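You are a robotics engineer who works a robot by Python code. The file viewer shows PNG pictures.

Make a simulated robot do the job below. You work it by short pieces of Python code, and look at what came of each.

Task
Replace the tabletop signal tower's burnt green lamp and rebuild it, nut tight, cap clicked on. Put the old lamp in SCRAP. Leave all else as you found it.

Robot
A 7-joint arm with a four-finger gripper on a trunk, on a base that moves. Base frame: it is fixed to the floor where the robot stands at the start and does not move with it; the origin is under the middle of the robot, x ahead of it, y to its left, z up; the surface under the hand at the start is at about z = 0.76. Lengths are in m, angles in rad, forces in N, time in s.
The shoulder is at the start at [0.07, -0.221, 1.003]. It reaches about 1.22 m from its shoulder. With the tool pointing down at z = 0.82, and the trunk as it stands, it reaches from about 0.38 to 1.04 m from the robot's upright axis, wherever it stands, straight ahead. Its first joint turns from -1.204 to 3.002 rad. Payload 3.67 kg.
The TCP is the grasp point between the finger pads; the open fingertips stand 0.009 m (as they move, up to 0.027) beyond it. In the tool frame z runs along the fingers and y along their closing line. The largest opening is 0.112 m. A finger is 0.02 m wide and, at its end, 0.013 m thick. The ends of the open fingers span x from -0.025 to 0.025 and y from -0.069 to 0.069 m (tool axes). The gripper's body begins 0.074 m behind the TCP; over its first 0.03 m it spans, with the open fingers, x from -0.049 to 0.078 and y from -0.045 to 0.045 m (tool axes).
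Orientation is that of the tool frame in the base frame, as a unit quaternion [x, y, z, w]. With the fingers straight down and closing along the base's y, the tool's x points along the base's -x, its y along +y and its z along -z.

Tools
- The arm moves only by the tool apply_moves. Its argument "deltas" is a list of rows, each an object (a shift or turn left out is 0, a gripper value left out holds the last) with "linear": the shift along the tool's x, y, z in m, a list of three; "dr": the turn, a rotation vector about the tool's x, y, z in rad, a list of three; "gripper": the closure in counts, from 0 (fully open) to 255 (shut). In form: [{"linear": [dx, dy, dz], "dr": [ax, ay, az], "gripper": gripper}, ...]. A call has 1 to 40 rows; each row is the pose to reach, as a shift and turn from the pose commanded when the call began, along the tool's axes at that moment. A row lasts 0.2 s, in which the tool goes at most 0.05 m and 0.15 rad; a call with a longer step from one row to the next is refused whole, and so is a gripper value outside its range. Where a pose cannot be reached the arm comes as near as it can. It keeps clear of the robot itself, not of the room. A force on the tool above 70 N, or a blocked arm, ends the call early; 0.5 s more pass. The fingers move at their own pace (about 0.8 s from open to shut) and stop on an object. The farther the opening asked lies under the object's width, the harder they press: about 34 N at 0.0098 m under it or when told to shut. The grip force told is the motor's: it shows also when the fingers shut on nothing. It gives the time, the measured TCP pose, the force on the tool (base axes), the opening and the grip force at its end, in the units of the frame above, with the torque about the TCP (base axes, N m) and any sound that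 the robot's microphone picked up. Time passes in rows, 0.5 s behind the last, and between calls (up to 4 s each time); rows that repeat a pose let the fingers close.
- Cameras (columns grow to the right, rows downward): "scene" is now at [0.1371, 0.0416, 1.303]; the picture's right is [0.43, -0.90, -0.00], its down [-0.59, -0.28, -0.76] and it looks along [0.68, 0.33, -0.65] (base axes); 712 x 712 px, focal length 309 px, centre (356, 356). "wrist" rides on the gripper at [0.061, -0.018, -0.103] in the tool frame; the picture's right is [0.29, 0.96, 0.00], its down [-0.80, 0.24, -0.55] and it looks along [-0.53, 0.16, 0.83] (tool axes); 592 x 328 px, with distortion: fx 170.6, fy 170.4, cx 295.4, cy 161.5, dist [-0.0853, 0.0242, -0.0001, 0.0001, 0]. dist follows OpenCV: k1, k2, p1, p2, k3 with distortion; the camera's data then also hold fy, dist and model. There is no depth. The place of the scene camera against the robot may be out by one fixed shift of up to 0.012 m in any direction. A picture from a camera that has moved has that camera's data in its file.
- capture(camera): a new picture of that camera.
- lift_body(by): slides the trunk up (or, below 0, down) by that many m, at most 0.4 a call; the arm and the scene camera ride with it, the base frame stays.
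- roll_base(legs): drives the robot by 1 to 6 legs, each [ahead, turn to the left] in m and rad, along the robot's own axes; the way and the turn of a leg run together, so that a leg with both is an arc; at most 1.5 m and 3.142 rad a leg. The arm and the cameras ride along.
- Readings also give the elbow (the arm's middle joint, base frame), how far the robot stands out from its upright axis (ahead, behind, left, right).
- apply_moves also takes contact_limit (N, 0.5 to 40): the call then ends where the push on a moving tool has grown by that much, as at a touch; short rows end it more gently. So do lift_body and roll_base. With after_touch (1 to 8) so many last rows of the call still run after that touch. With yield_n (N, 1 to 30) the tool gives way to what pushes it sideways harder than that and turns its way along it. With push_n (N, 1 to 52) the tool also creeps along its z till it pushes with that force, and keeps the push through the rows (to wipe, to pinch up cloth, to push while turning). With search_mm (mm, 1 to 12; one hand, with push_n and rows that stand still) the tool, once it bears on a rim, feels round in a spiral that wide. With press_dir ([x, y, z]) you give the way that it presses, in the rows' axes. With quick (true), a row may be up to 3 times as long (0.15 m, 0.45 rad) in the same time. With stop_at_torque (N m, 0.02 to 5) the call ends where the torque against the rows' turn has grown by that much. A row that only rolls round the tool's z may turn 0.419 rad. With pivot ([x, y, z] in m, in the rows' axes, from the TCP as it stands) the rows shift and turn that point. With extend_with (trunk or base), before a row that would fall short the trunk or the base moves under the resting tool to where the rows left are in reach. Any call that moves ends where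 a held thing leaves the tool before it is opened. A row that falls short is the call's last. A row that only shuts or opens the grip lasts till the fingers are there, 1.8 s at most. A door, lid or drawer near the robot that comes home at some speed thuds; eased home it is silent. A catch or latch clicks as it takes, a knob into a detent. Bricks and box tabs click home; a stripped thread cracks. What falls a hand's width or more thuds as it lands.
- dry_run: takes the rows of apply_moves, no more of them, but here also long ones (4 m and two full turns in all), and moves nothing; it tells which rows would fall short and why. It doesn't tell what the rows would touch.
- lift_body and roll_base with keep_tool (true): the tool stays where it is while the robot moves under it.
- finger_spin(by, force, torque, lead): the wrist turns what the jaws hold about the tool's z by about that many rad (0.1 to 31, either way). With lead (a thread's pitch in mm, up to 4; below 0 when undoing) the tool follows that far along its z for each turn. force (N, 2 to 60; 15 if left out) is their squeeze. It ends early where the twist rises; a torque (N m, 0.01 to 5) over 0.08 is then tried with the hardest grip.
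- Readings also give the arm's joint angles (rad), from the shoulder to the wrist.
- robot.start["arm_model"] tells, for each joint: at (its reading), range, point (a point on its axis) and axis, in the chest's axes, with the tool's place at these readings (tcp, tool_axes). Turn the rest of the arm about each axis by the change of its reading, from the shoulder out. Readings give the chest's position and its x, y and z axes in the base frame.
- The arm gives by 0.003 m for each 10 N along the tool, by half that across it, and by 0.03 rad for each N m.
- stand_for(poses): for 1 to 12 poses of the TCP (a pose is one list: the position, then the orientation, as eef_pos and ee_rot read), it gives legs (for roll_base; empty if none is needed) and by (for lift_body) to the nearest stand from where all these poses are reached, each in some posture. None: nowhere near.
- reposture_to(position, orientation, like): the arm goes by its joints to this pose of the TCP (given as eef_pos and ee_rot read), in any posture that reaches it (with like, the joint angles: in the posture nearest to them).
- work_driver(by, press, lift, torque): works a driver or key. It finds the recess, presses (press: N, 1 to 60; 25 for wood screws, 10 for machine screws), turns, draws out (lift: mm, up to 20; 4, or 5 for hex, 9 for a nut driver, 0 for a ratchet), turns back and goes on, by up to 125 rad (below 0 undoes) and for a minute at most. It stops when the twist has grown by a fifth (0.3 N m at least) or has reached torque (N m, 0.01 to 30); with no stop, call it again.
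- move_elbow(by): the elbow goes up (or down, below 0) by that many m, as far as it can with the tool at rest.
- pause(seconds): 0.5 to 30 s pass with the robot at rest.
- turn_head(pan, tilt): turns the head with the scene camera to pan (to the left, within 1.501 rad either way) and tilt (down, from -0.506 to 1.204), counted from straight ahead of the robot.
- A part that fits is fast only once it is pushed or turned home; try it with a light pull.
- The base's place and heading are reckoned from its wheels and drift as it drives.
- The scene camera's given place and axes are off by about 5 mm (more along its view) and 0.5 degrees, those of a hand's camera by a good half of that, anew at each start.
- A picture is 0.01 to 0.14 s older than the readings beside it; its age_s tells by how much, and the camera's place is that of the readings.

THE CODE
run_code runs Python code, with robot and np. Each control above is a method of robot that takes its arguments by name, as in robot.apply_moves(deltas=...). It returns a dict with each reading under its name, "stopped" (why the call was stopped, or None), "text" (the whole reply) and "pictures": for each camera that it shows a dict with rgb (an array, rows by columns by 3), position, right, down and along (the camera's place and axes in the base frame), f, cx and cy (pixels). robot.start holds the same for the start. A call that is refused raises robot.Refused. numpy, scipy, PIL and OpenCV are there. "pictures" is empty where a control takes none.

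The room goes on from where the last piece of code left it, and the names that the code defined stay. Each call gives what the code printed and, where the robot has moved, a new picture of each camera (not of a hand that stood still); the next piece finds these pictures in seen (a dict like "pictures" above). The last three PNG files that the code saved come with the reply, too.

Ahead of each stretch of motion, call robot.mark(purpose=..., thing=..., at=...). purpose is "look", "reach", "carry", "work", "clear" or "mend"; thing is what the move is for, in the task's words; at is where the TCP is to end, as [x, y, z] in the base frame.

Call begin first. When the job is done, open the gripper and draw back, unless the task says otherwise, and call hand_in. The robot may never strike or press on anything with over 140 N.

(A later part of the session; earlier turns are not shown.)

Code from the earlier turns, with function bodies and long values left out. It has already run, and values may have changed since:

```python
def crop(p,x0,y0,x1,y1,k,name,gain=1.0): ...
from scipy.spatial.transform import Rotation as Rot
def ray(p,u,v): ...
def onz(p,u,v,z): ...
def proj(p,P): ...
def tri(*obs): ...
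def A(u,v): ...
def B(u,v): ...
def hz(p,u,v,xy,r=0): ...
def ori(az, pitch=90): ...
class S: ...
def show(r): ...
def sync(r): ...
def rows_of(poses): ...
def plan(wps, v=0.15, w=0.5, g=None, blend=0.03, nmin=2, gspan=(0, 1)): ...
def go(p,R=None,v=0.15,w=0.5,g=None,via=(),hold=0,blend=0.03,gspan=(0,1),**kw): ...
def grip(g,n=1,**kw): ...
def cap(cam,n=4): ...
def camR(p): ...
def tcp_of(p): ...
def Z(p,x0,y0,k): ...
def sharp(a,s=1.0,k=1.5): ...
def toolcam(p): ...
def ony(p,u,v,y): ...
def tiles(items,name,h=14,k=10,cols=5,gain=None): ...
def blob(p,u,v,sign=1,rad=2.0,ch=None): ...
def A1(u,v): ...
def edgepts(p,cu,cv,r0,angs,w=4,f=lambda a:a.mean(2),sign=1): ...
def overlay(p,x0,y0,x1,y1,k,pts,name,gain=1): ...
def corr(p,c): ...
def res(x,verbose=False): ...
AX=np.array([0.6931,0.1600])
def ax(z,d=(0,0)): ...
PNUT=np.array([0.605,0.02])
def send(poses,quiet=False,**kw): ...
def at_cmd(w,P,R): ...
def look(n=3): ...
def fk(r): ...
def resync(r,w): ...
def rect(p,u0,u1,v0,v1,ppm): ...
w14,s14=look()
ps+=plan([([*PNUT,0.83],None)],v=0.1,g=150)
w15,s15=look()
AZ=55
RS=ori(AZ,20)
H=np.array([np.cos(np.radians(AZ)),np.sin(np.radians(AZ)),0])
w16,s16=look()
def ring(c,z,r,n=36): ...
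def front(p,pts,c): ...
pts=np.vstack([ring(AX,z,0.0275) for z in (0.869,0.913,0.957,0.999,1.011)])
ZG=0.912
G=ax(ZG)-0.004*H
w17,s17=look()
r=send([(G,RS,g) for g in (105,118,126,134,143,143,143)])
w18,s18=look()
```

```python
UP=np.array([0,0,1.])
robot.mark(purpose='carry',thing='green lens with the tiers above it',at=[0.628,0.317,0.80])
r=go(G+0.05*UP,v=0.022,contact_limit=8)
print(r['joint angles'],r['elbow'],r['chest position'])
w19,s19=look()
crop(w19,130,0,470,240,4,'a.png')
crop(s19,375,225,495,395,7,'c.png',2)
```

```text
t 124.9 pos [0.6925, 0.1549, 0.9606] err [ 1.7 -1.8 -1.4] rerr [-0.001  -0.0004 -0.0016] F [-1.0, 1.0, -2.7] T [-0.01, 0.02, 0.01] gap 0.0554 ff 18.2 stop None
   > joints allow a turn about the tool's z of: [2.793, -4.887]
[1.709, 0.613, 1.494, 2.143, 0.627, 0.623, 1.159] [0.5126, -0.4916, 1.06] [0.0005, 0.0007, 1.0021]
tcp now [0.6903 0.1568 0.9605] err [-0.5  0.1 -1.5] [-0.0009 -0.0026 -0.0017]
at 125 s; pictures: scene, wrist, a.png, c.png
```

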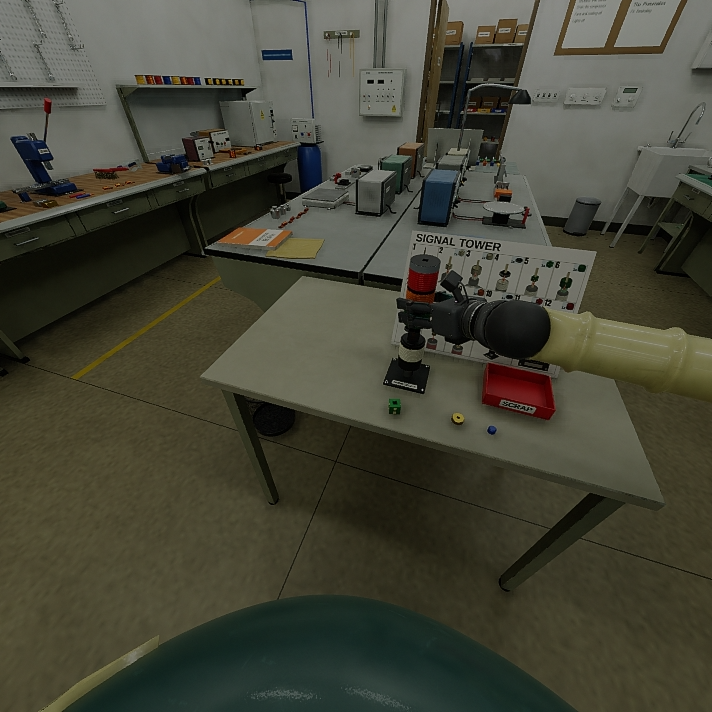

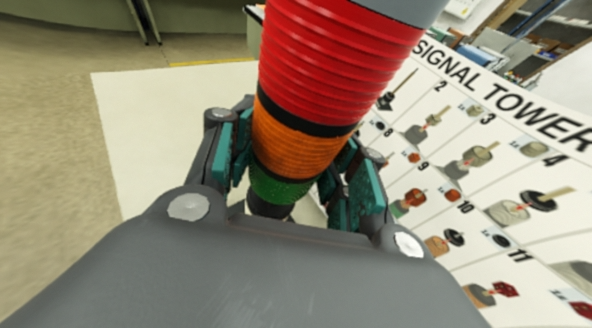

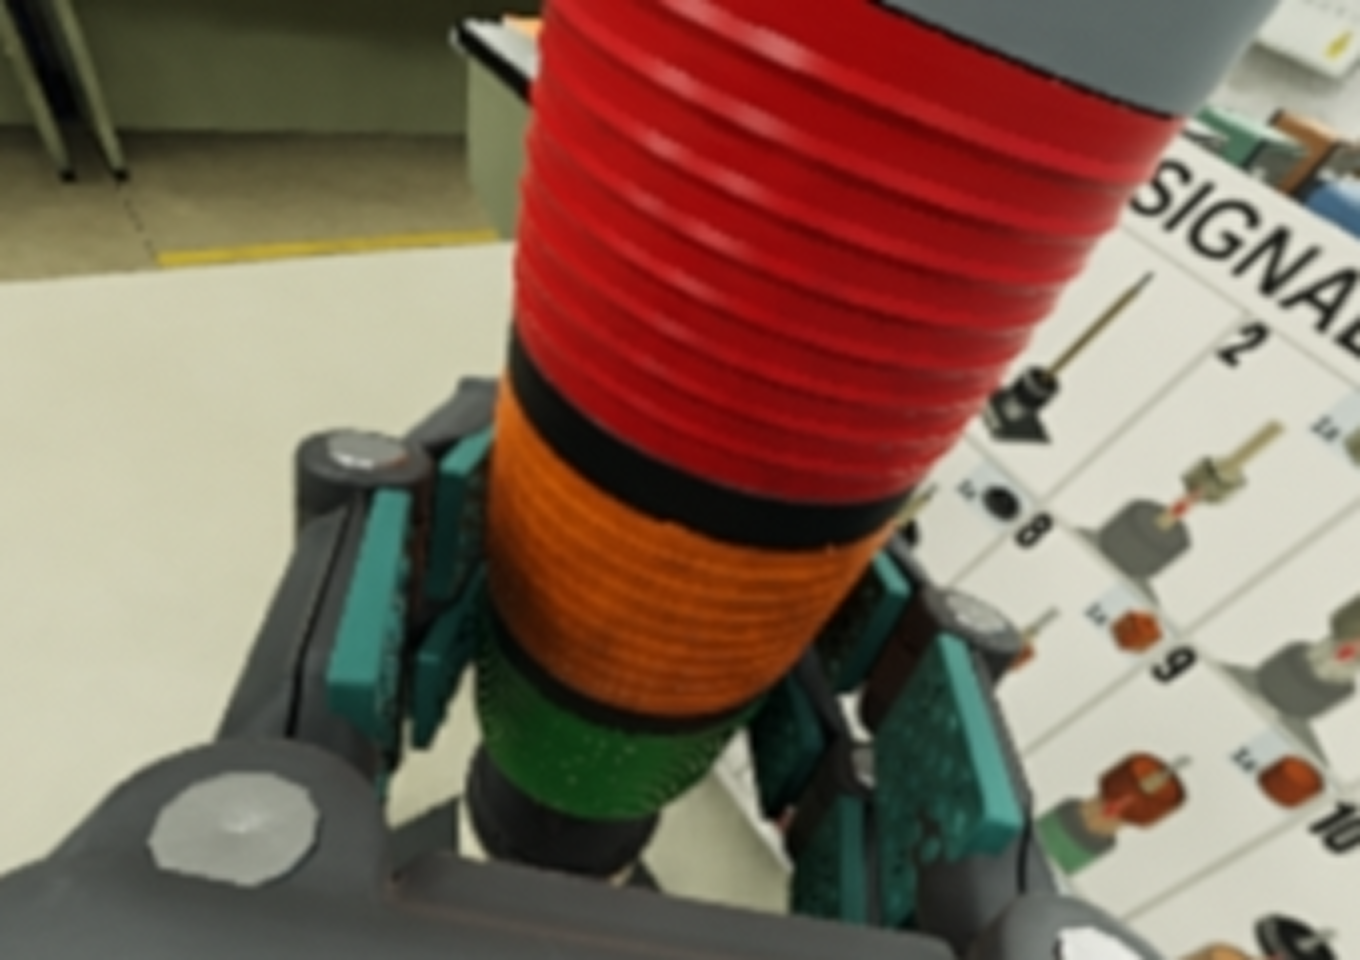

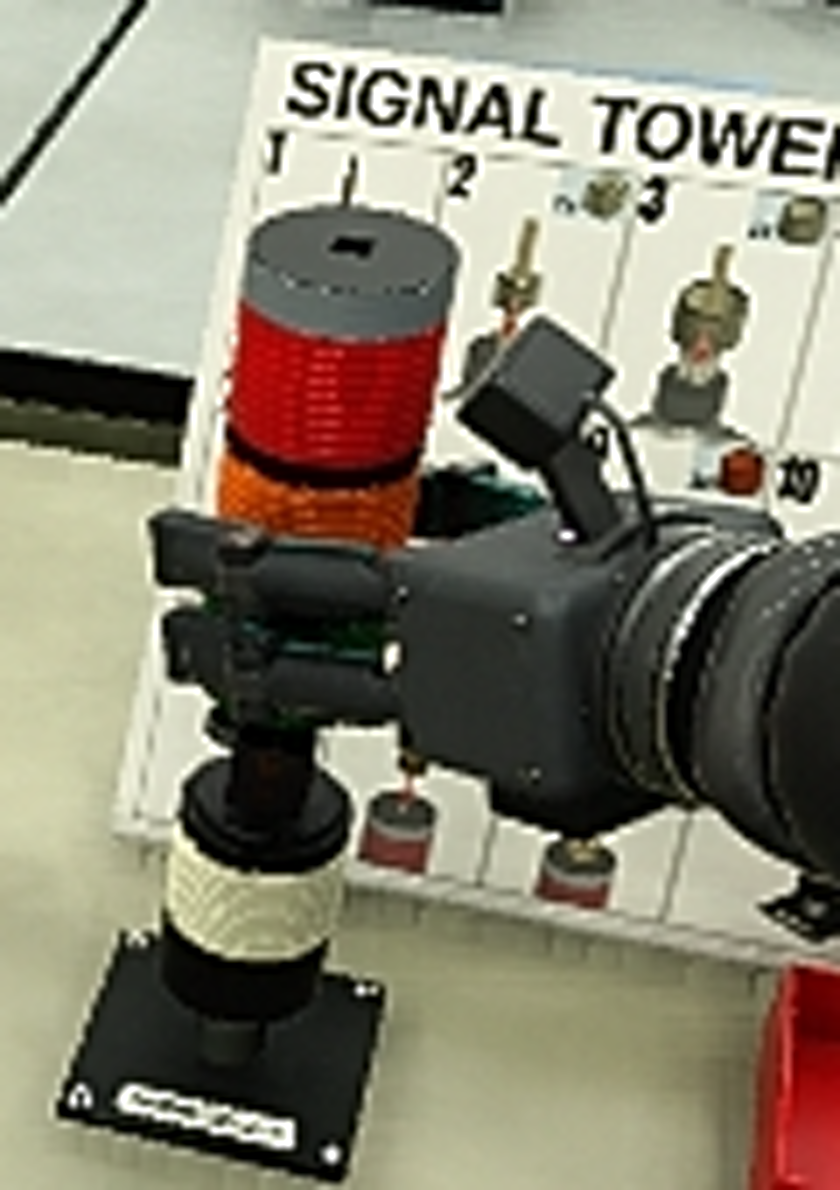

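```python
r=go(G+0.082*UP,v=0.022,contact_limit=8)
w20,s20=look()
if not r['stopped']:
    r=go(G+0.185*UP,v=0.04)
print(r['joint angles'],r['elbow'],r['chest position'])
w21,s21=look()
crop(w21,130,0,470,240,4,'a.png')
crop(s21,375,165,495,395,6,'c.png',2)
```

```text
t 127.3 pos [0.6901, 0.1568, 0.9924] err [-0.7  0.1 -1.6] rerr [-0.001  -0.0004 -0.0016] F [0.6, 1.6, -1.2] T [-0.03, 0.04, 0.01] gap 0.0554 ff 18.5 stop None
   > joints allow a turn about the tool's z of: [2.793, -5.236]
tcp now [0.6902 0.1559 0.9922] err [-0.6 -0.8 -1.8] [-0.001  -0.0019 -0.    ]
t 130.8 pos [0.6905, 0.1557, 1.0975] err [-0.3 -1.   0.5] rerr [-0.001  -0.0004 -0.0016] F [0.4, -0.2, -1.9] T [0.0, 0.01, 0.0] gap 0.0554 ff 18.5 stop None
   > joints allow a turn about the tool's z of: [2.618, -6.283]
[1.974, 0.606, 1.485, 2.087, 0.965, 0.585, 1.063] [0.4825, -0.4844, 1.1757] [0.0005, 0.0007, 1.0021]
tcp now [0.6913 0.1563 1.0962] err [ 0.5 -0.4 -0.8] [-0.0016 -0.0025 -0.0009]
at 131 s; pictures: scene, wrist, a.png, c.png
```

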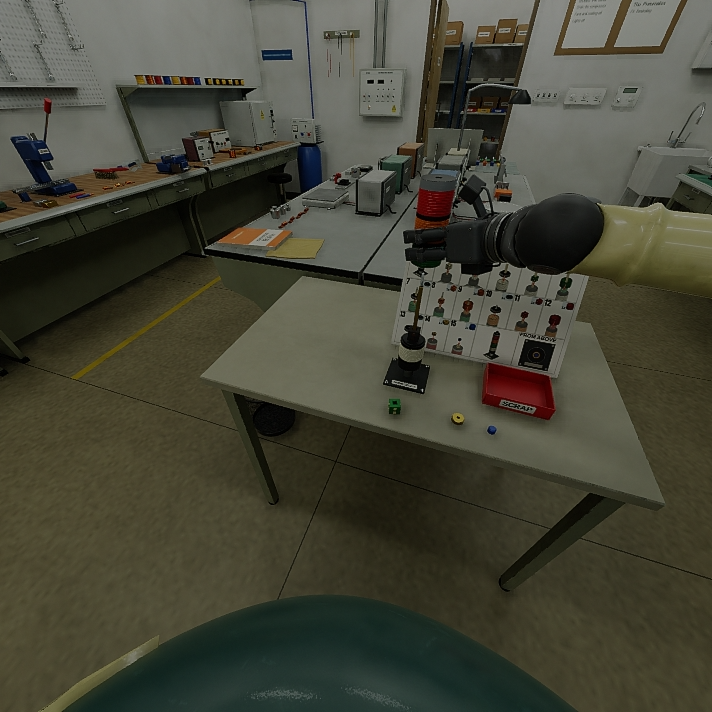

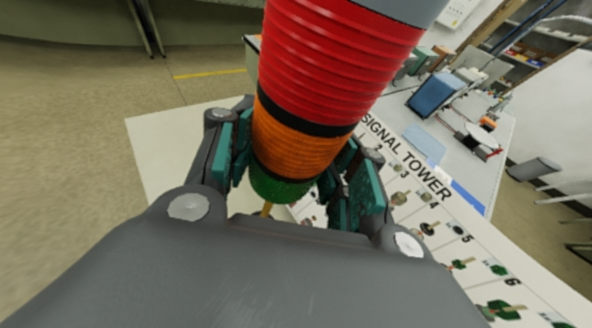

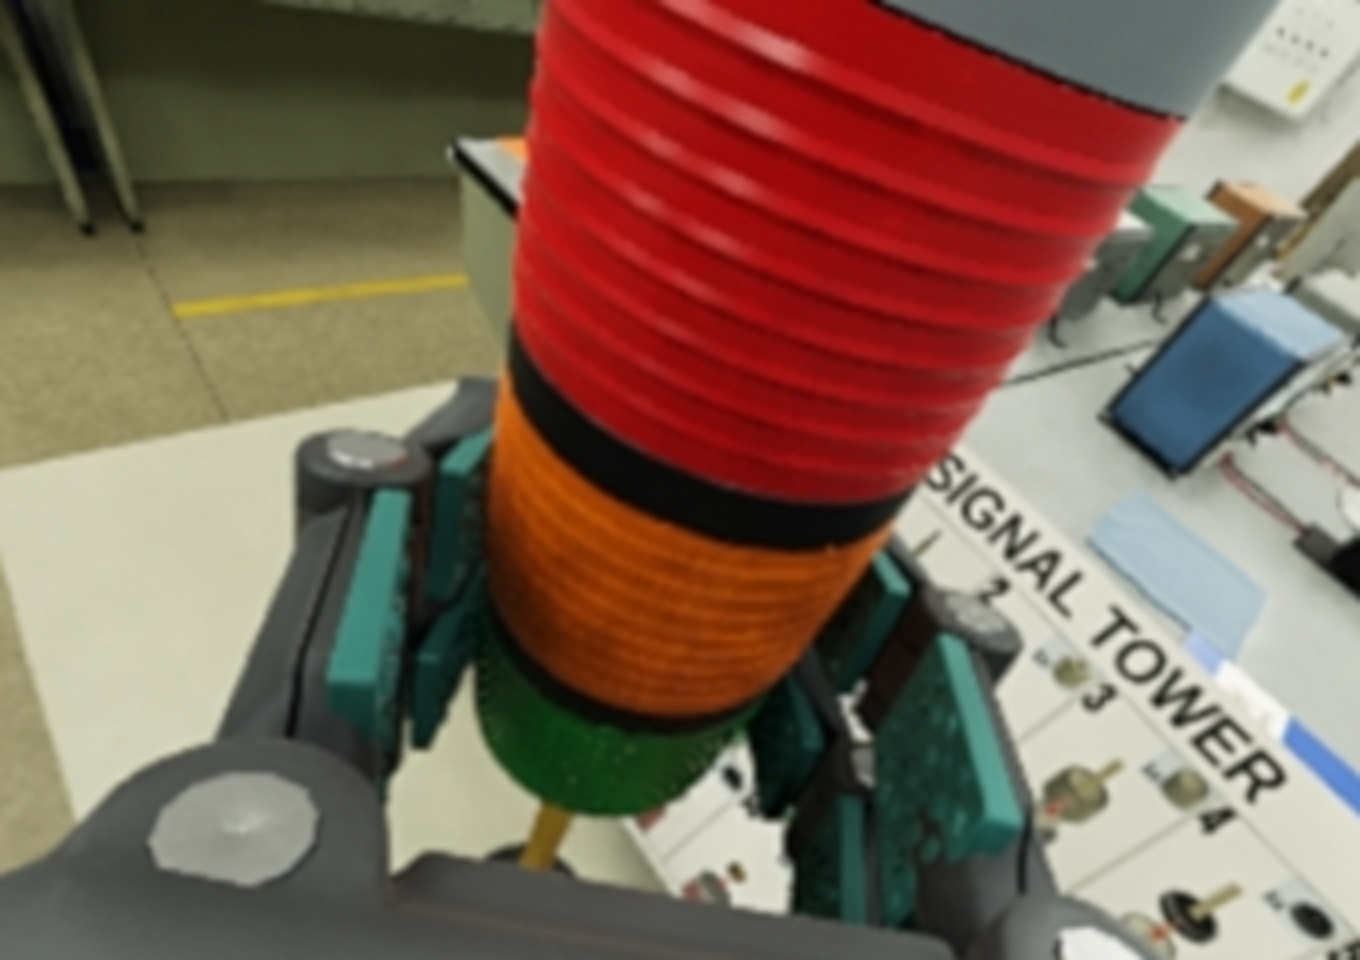

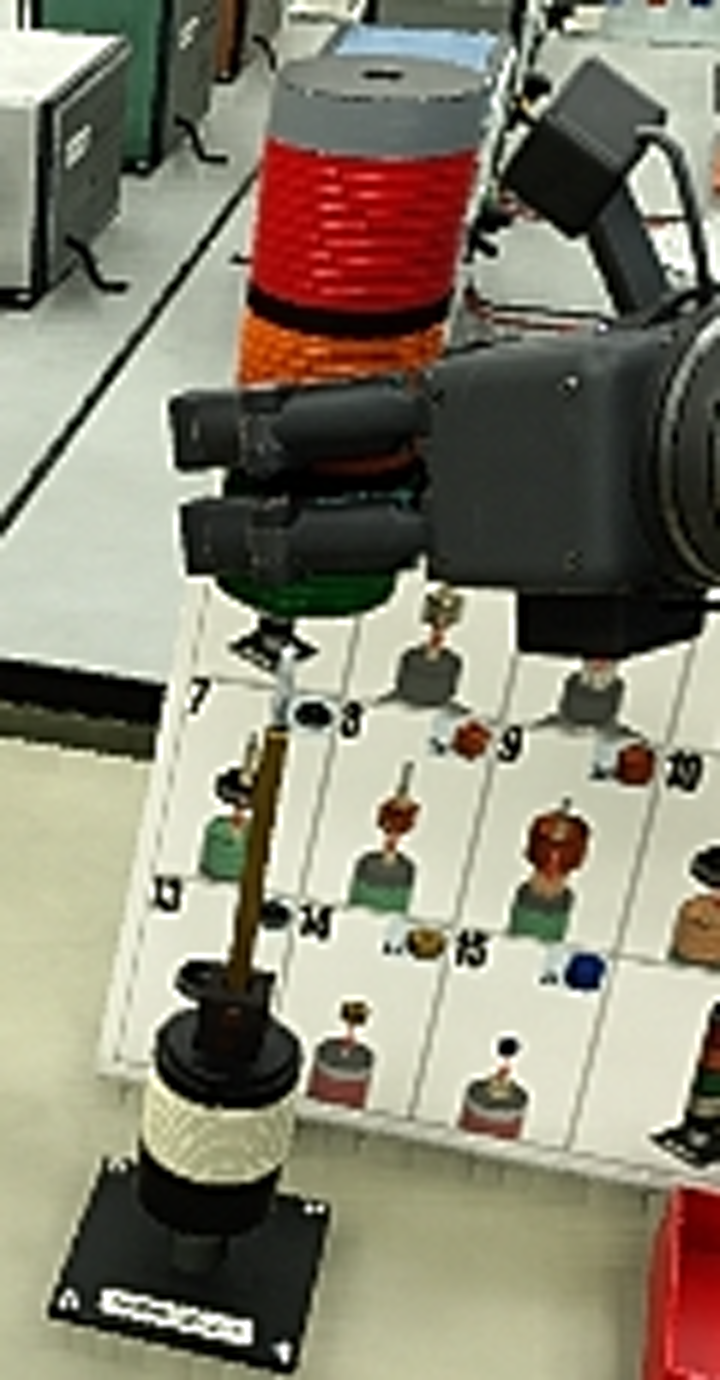

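```python
PST=np.array([0.63,0.32])
r=go([*PST,0.83],via=[([*PST,G[2]+0.185],None)],v=0.08,blend=0.07)
print(r['joint angles'],r['elbow'],r['chest position'])
w22,s22=look()
crop(s22,290,250,520,450,6,'c.png',2)
```

```text
t 137.5 pos [0.63, 0.3191, 0.83] err [ 0.  -0.9  0. ] rerr [-0.001  -0.0004 -0.0016] F [-0.3, 0.1, -2.0] T [0.01, -0.01, 0.01] gap 0.0554 ff 18.6 stop None
   > joints allow a turn about the tool's z of: [2.967, -2.793]
[1.524, 0.264, 1.414, 2.047, 0.234, 0.84, 1.428] [0.5799, -0.3249, 0.9704] [0.0005, 0.0009, 1.0019]
tcp now [0.6296 0.3196 0.8301] err [-0.4 -0.4  0.1] [-0.0007 -0.0023 -0.0007]
at 138 s; pictures: scene, wrist, c.png
```

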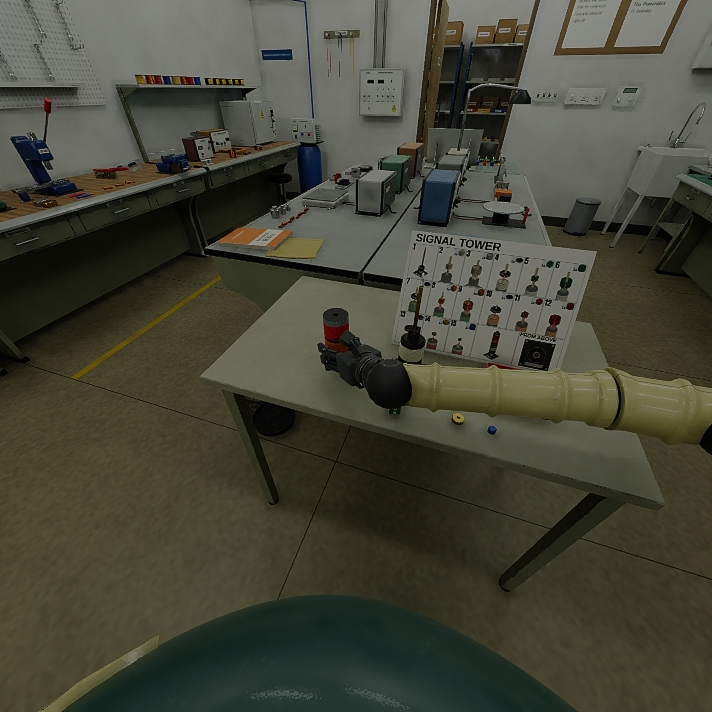

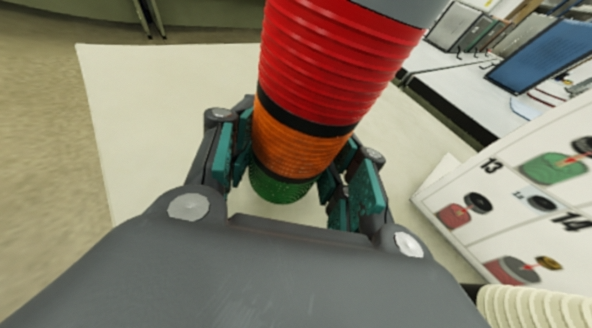

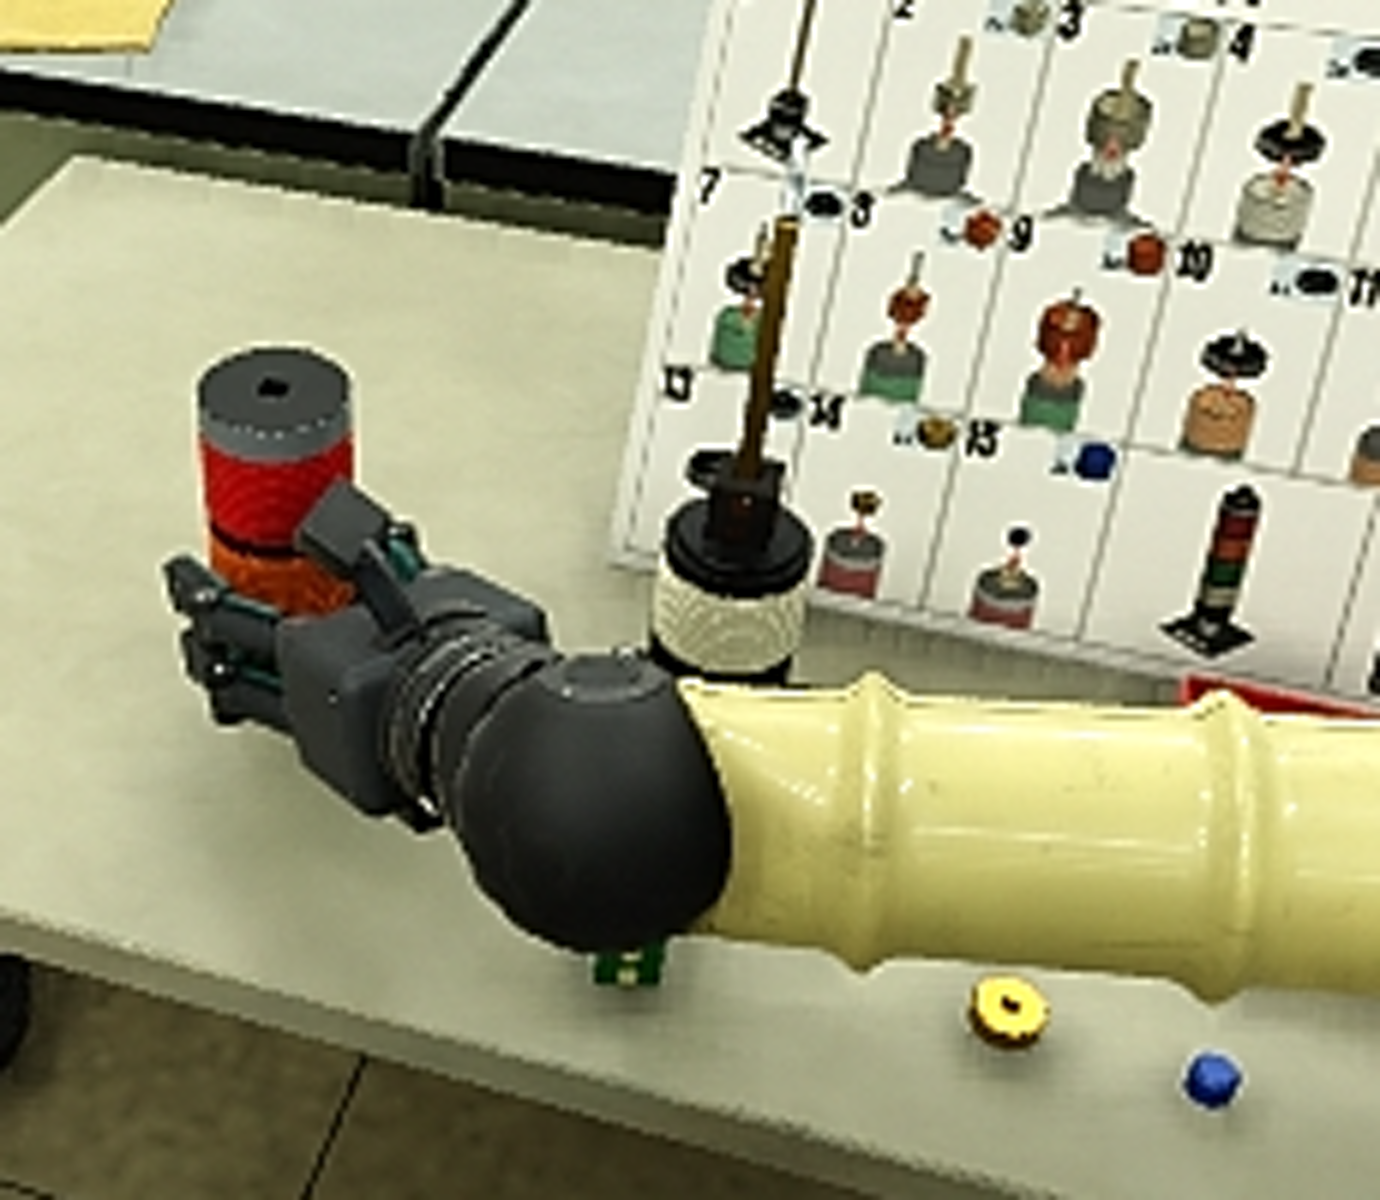

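```python
ps=[(np.r_[PST,z],RS,None) for z in np.r_[0.828,0.824,0.8195,0.815,0.811,0.808,0.806,0.8045,np.arange(0.8033,0.793,-0.001)]]
r=send(ps,contact_limit=3)
w23,s23=look()
print(S.p)
```

```text
t 141.3 pos [0.631, 0.3181, 0.7995] err [ 1.  -1.9  0. ] rerr [ 0.0032 -0.0001 -0.0041] F [-0.3, -0.7, 0.9] T [0.08, 0.03, -0.02] gap 0.0554 ff 18.6 stop stopped in row 16: the force on the tool changed by as much as was asked; the commanded pose now lies on the row's line, as far along as the tool got
   > joints allow a turn about the tool's z of: [2.967, -2.618]
   > stopped in row 16: the force on the tool changed by as much as was asked; the commanded pose now lies on the row's line, as far along as the tool got
tcp now [0.6293 0.3192 0.7989] err [-0.7 -0.8 -0.6] [ 0.0022 -0.0007 -0.0011]
[0.63   0.32   0.7995]
at 141 s; pictures: scene, wrist
```

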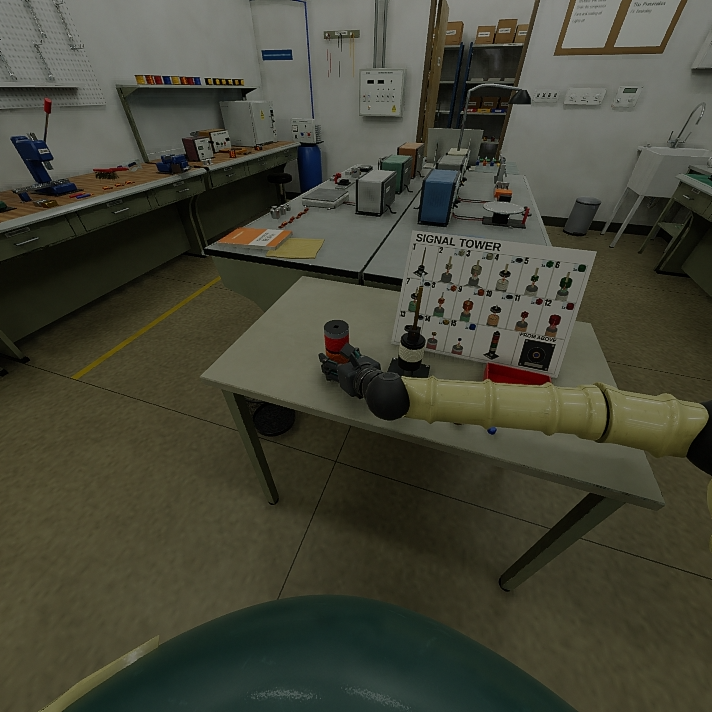

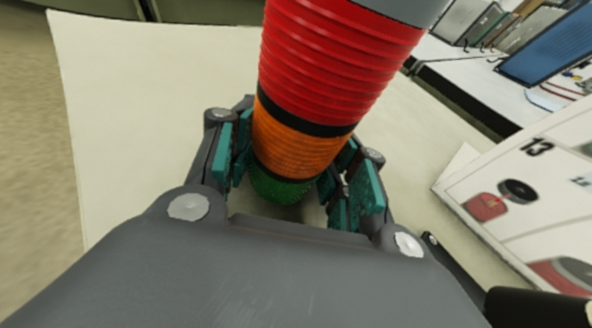

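```python
S.p[2]=0.7992;PSTK=S.p.copy()
robot.mark(purpose='clear',thing='green lens with the tiers above it',at=[0.59,0.263,0.835])
r=send([(S.p,RS,g) for g in (135,127,119,105,90)])
w24,s24=look()
crop(w24,130,0,470,240,3,'b.png')
AZL=97.3;RL=ori(AZL,35);HL=np.array([np.cos(np.radians(AZL)),np.sin(np.radians(AZL)),0]);YL=np.cross(UP,HL)
GL=ax(0.914)-0.004*HL
r=go(PSTK-0.07*H+0.035*UP,v=0.09)
w25,s25=look()
robot.mark(purpose='reach',thing='burnt green lamp',at=GL.tolist())
r=go(GL-0.06*HL+0.01*UP,RL,via=[([0.565,0.18,0.91],ori(68,28)),([0.63,0.065,0.93],ori(90,35)),(GL-0.085*HL+0.012*UP,RL)],v=0.15,g=150,blend=0.04)
print(r['joint angles'],r['elbow'],r['chest position'])
w26,s26=look()
crop(w26,190,0,430,240,5,'a.png',1.3)
crop(s26,300,250,570,450,5,'c.png',2)
```

```text
t 142.8 pos [0.6299, 0.3198, 0.7973] err [-0.1 -0.2 -1.9] rerr [ 0.0042 -0.0009 -0.0008] F [-0.5, 0.1, 0.4] T [0.0, 0.02, 0.03] gap 0.0721 ff 0.2 stop None
   > mean force: [-0.11, 0.0, -0.19]
   > joints allow a turn about the tool's z of: [2.967, -2.618]
tcp now [0.6305 0.3202 0.7968] err [ 0.5  0.2 -2.4] [ 0.0041  0.0006 -0.002 ]
t 144.7 pos [0.5911, 0.2621, 0.8335] err [ 1.3 -0.6 -0.7] rerr [ 0.0042 -0.0009 -0.0008] F [0.0, 0.1, 0.2] T [0.02, 0.01, 0.01] gap 0.0724 ff 0.0 stop None
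   > joints allow a turn about the tool's z of: [2.967, -2.967]
tcp now [0.5908 0.2636 0.8337] err [ 0.9  0.9 -0.5] [ 0.0023  0.0004 -0.001 ]
t 148.3 pos [0.701, 0.0975, 0.9232] err [-0.2  1.  -0.8] rerr [ 0.0021  0.0013 -0.0039] F [0.3, 0.2, 0.4] T [-0.02, 0.02, 0.0] gap 0.0458 ff 0.0 stop None
   > joints allow a turn about the tool's z of: [2.094, -5.411]
[2.4, 0.227, 0.494, 1.827, 0.745, -0.728, 1.091] [0.4394, -0.3223, 1.3549] [0.0004, 0.0008, 1.0016]
tcp now [0.7022 0.096  0.9214] err [ 0.9 -0.5 -2.6] [ 0.0008  0.0028 -0.0054]
at 148 s; pictures: scene, wrist, b.png, a.png, c.png
```

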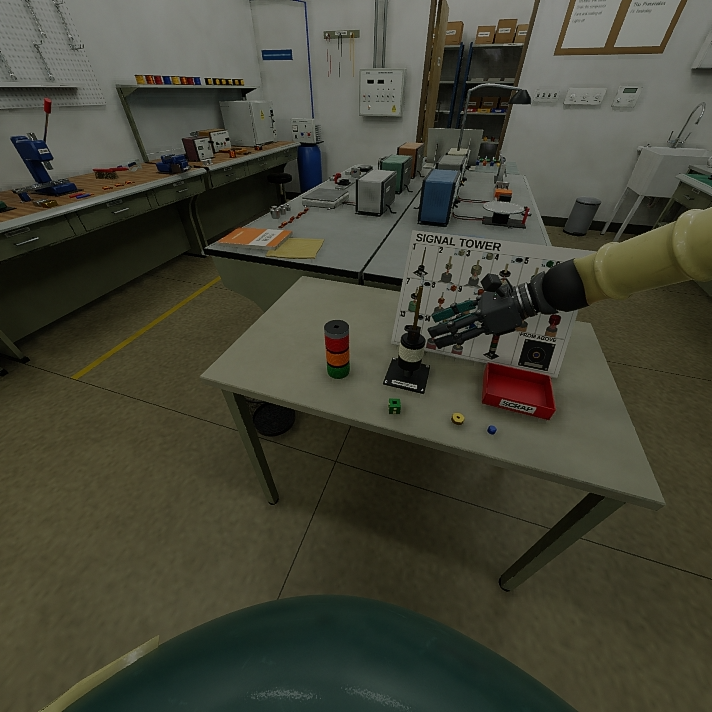

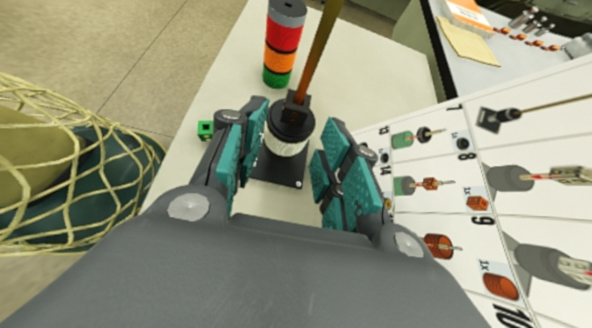

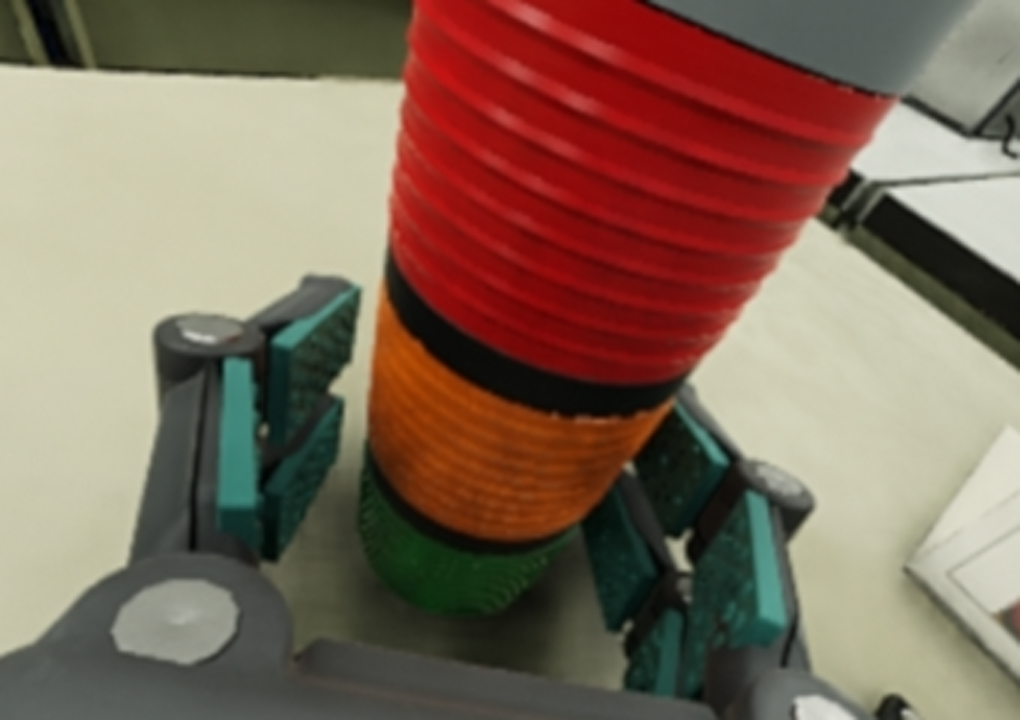

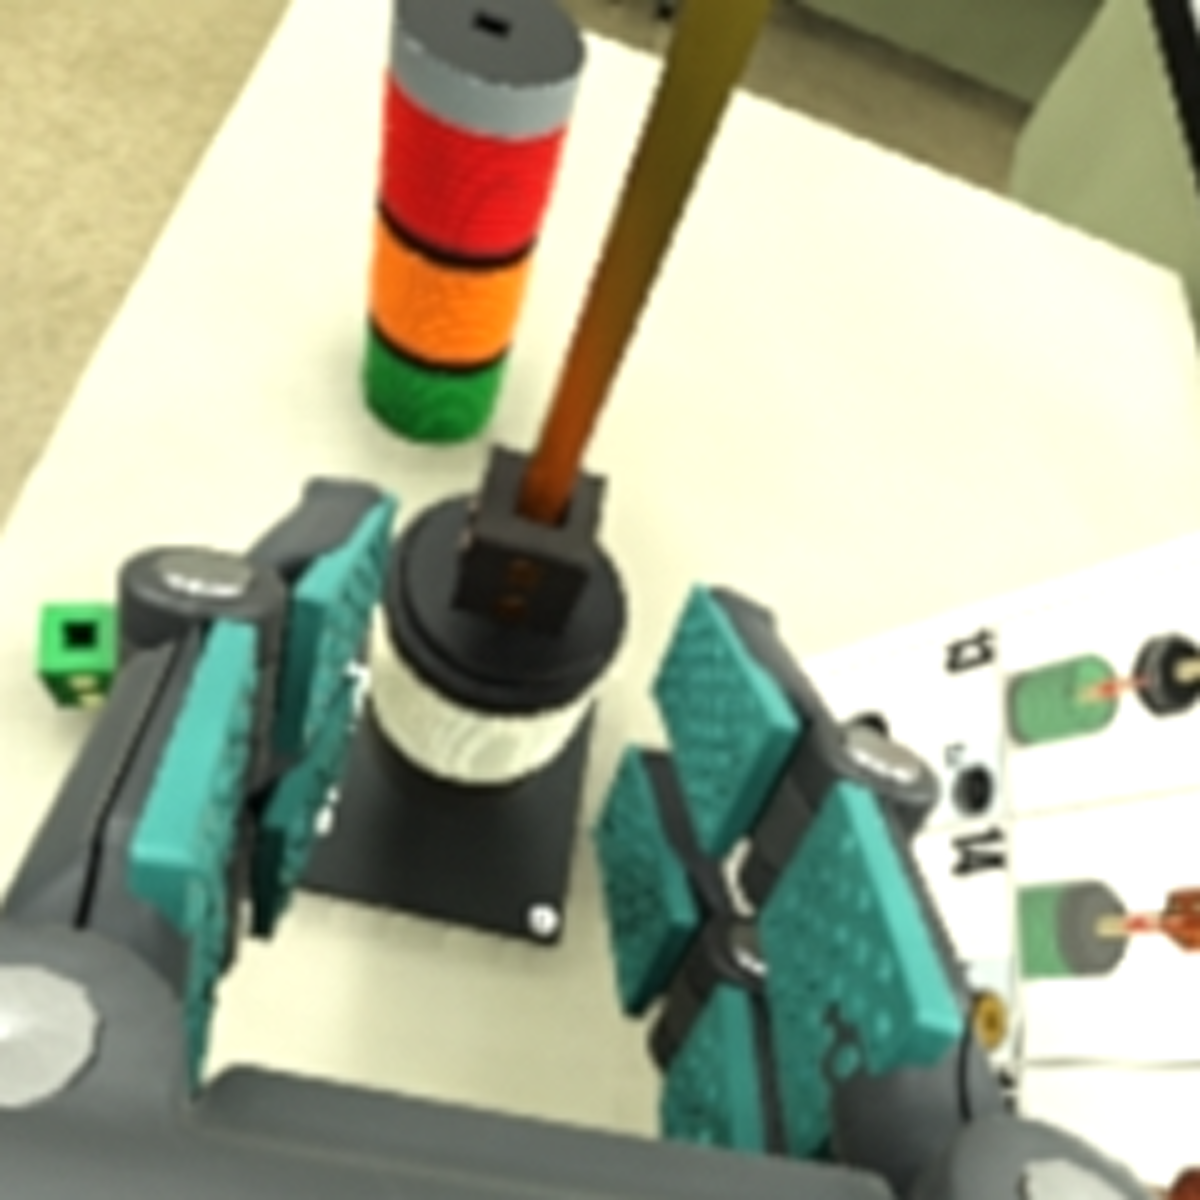

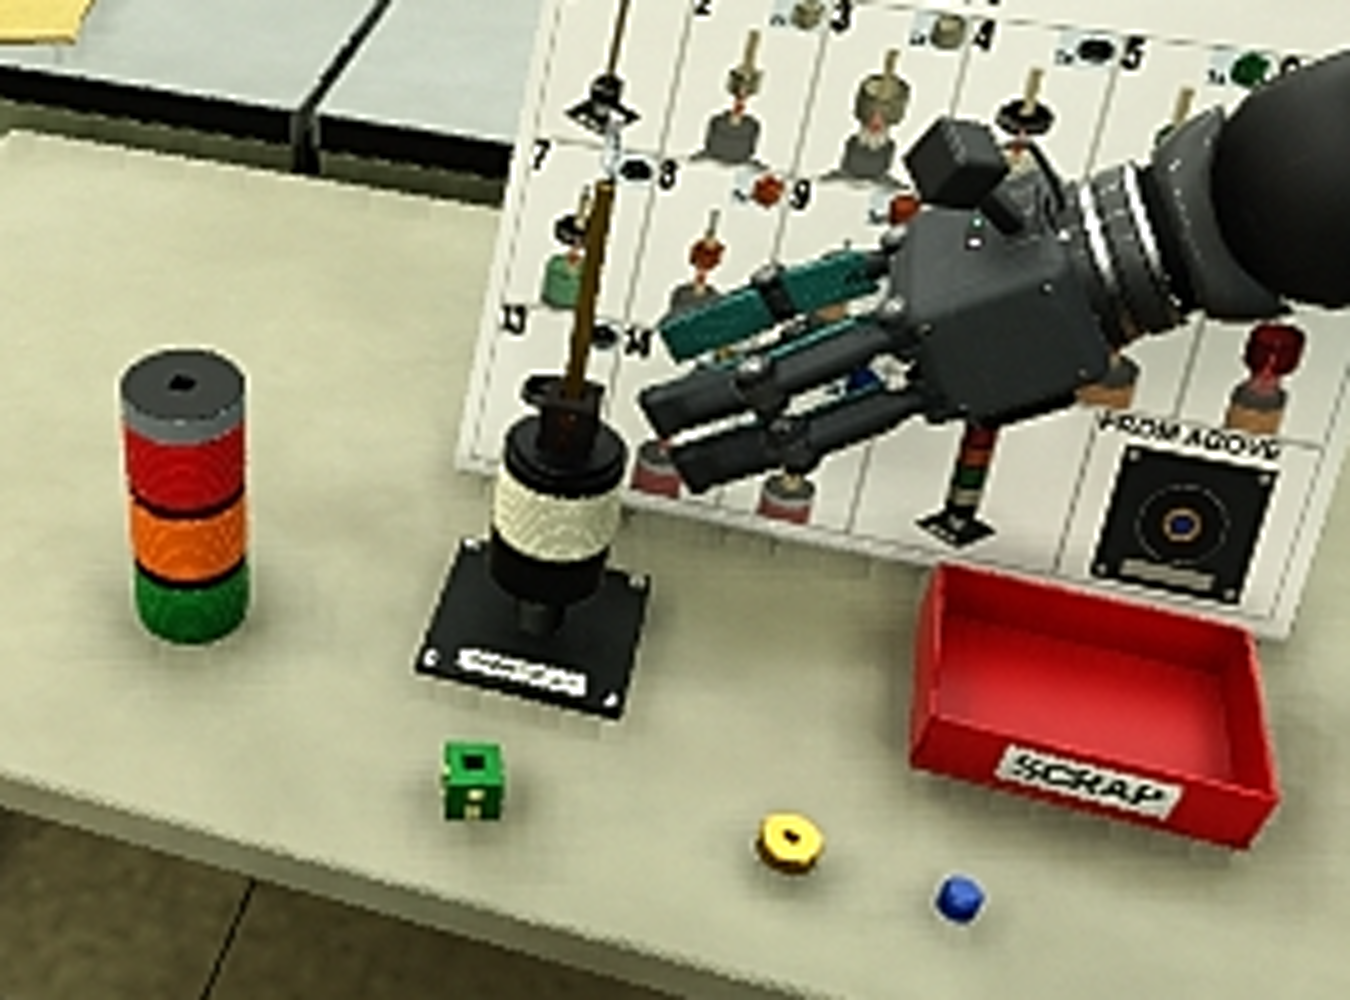

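```python
w26,s26=look(10)
def gam(p,g=0.6):
    q=dict(p);q['rgb']=255*(np.asarray(p['rgb'],float)/255)**g;return q
def sq(c,z,a,az=7.3):
    t=np.radians(az+45+90*np.arange(4));return np.c_[c[0]+a*.7071*np.cos(t),c[1]+a*.7071*np.sin(t),np.full(4,z)]
mp=np.vstack([sq(AX,0.904,0.022),sq(AX,0.874,0.022),sq(AX,0.904,0.008),sq(AX,0.94,0.008),ring(AX,0.871,0.028),ring(AX,0.874,0.024)])
overlay(gam(w26),255,55,335,165,12,proj(w26,mp),'a.png')
mp=np.vstack([sq(AX,z,0.008) for z in (0.93,0.95,0.97,0.98,0.99)])
overlay(w26,285,0,365,100,12,proj(w26,mp),'b.png')
V=Z(s26,300,250,5)
for uv in [(912,768),(1247,849)]:print(onz(*V(*uv),0.757))
for uv in [(925,713),(1277,797),(1250,626),(938,565)]:print(onz(*V(*uv),0.797))
print(tri(V(925,713),(w14,371,168)),tri(V(938,565),(w14,520,175)))
```

```text
tcp now [0.7022 0.096  0.9214] err [ 0.9 -0.5 -2.6] [ 0.0008  0.0028 -0.0054]
[ 0.6847 -0.0216  0.757 ]
[ 0.7006 -0.1596  0.757 ]
[ 0.6794 -0.0175  0.797 ]
[ 0.6942 -0.156   0.797 ]
[ 0.8018 -0.1455  0.797 ]
[ 0.7827 -0.0088  0.797 ]
(array([ 0.6757, -0.0126,  0.7881]), [np.float64(0.010323084883141818), np.float64(0.010323084883141681)]) (array([ 0.7796, -0.0086,  0.7994]), [np.float64(3.401143352666496e-05), np.float64(3.4011433526567194e-05)])
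at 148 s; pictures: a.png, b.png
```

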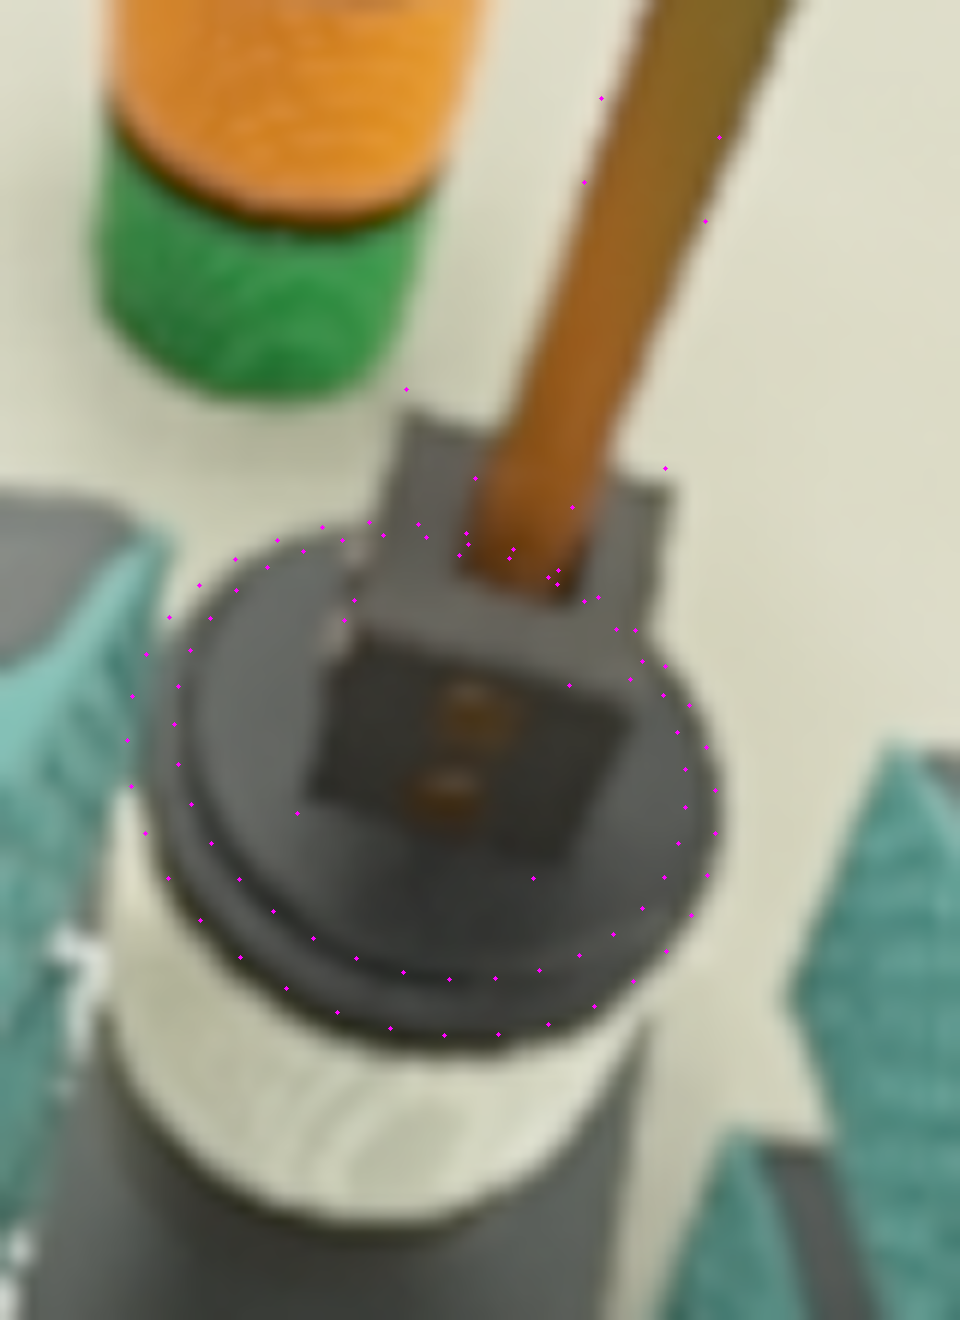

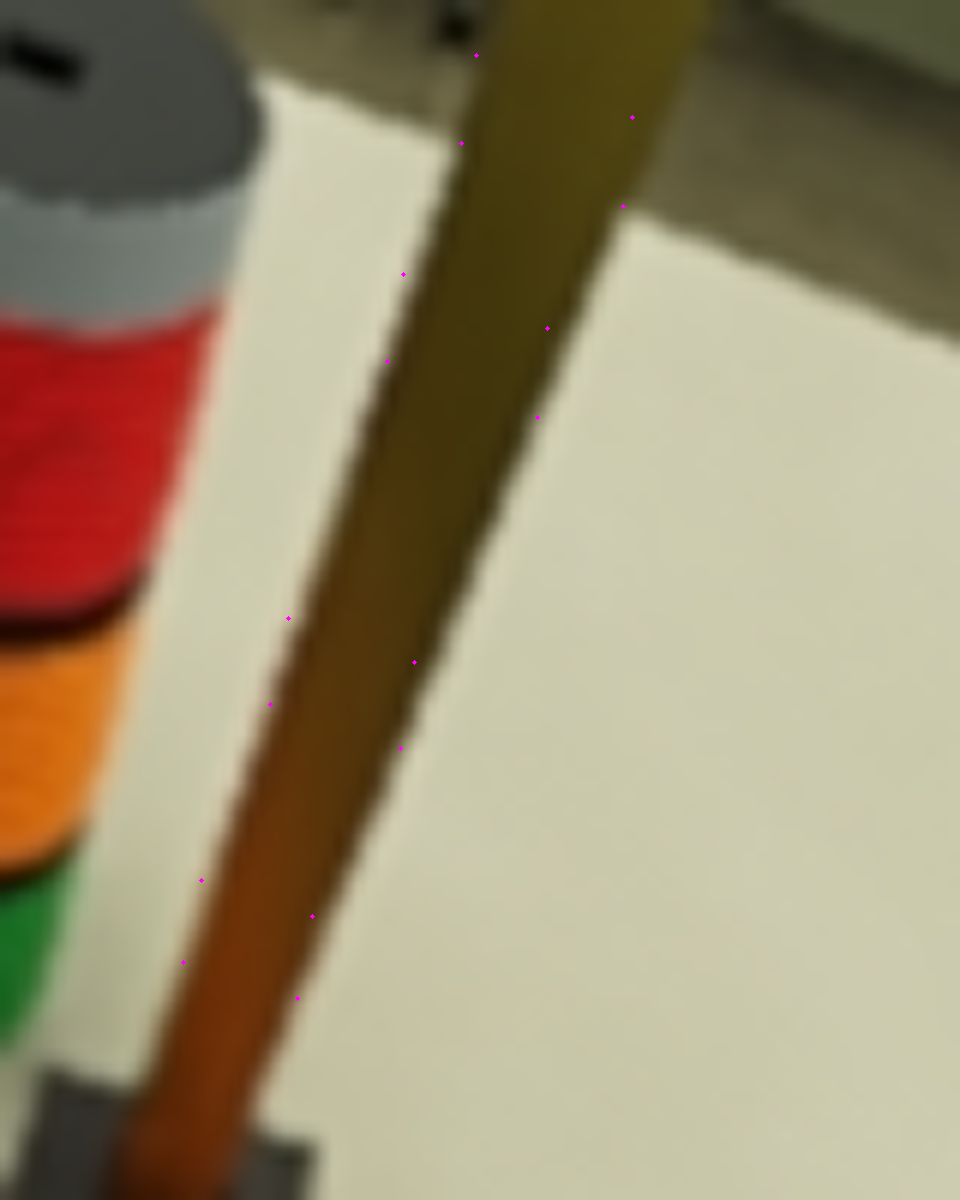

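```python
GL=ax(0.9165)-0.003*HL-0.0009*YL
r=go(GL,v=0.06,g=165)
w27,s27=look()
r=send([(S.p,RL,g) for g in (185,198,208,218,218,218)])
w28,s28=look()
mp=np.vstack([sq(AX-0.0009*YL[:2],0.902,0.022),sq(AX-0.0009*YL[:2],0.876,0.022)]+[sq(AX-0.0009*YL[:2],z,0.008) for z in (0.93,0.95,0.97,0.98,0.99)])
overlay(gam(w28),230,0,400,220,6,proj(w28,mp),'a.png')
crop(s28,375,255,495,395,8,'c.png',2)
```

```text
t 150.5 pos [0.6943, 0.1571, 0.9137] err [-0.1 -0.  -2.8] rerr [ 0.0004 -0.002  -0.0009] F [0.7, -0.8, 0.5] T [0.0, 0.02, 0.01] gap 0.0394 ff 0.1 stop None
   > joints allow a turn about the tool's z of: [2.094, -5.585]
tcp now [0.6936 0.1568 0.9148] err [-0.7 -0.3 -1.7] [ 0.0022 -0.0017 -0.0034]
t 152.7 pos [0.6942, 0.1574, 0.9137] err [-0.2  0.3 -2.8] rerr [ 0.0035  0.0001 -0.0046] F [-1.8, 0.3, -0.1] T [0.02, 0.01, -0.01] gap 0.0239 ff 22.6 stop None
   > mean force: [-0.05, 0.21, -0.05]
   > joints allow a turn about the tool's z of: [2.094, -5.585]
tcp now [0.6939 0.1561 0.914 ] err [-0.4 -1.  -2.5] [ 0.0032  0.0008 -0.0027]
at 153 s; pictures: scene, wrist, a.png, c.png
```

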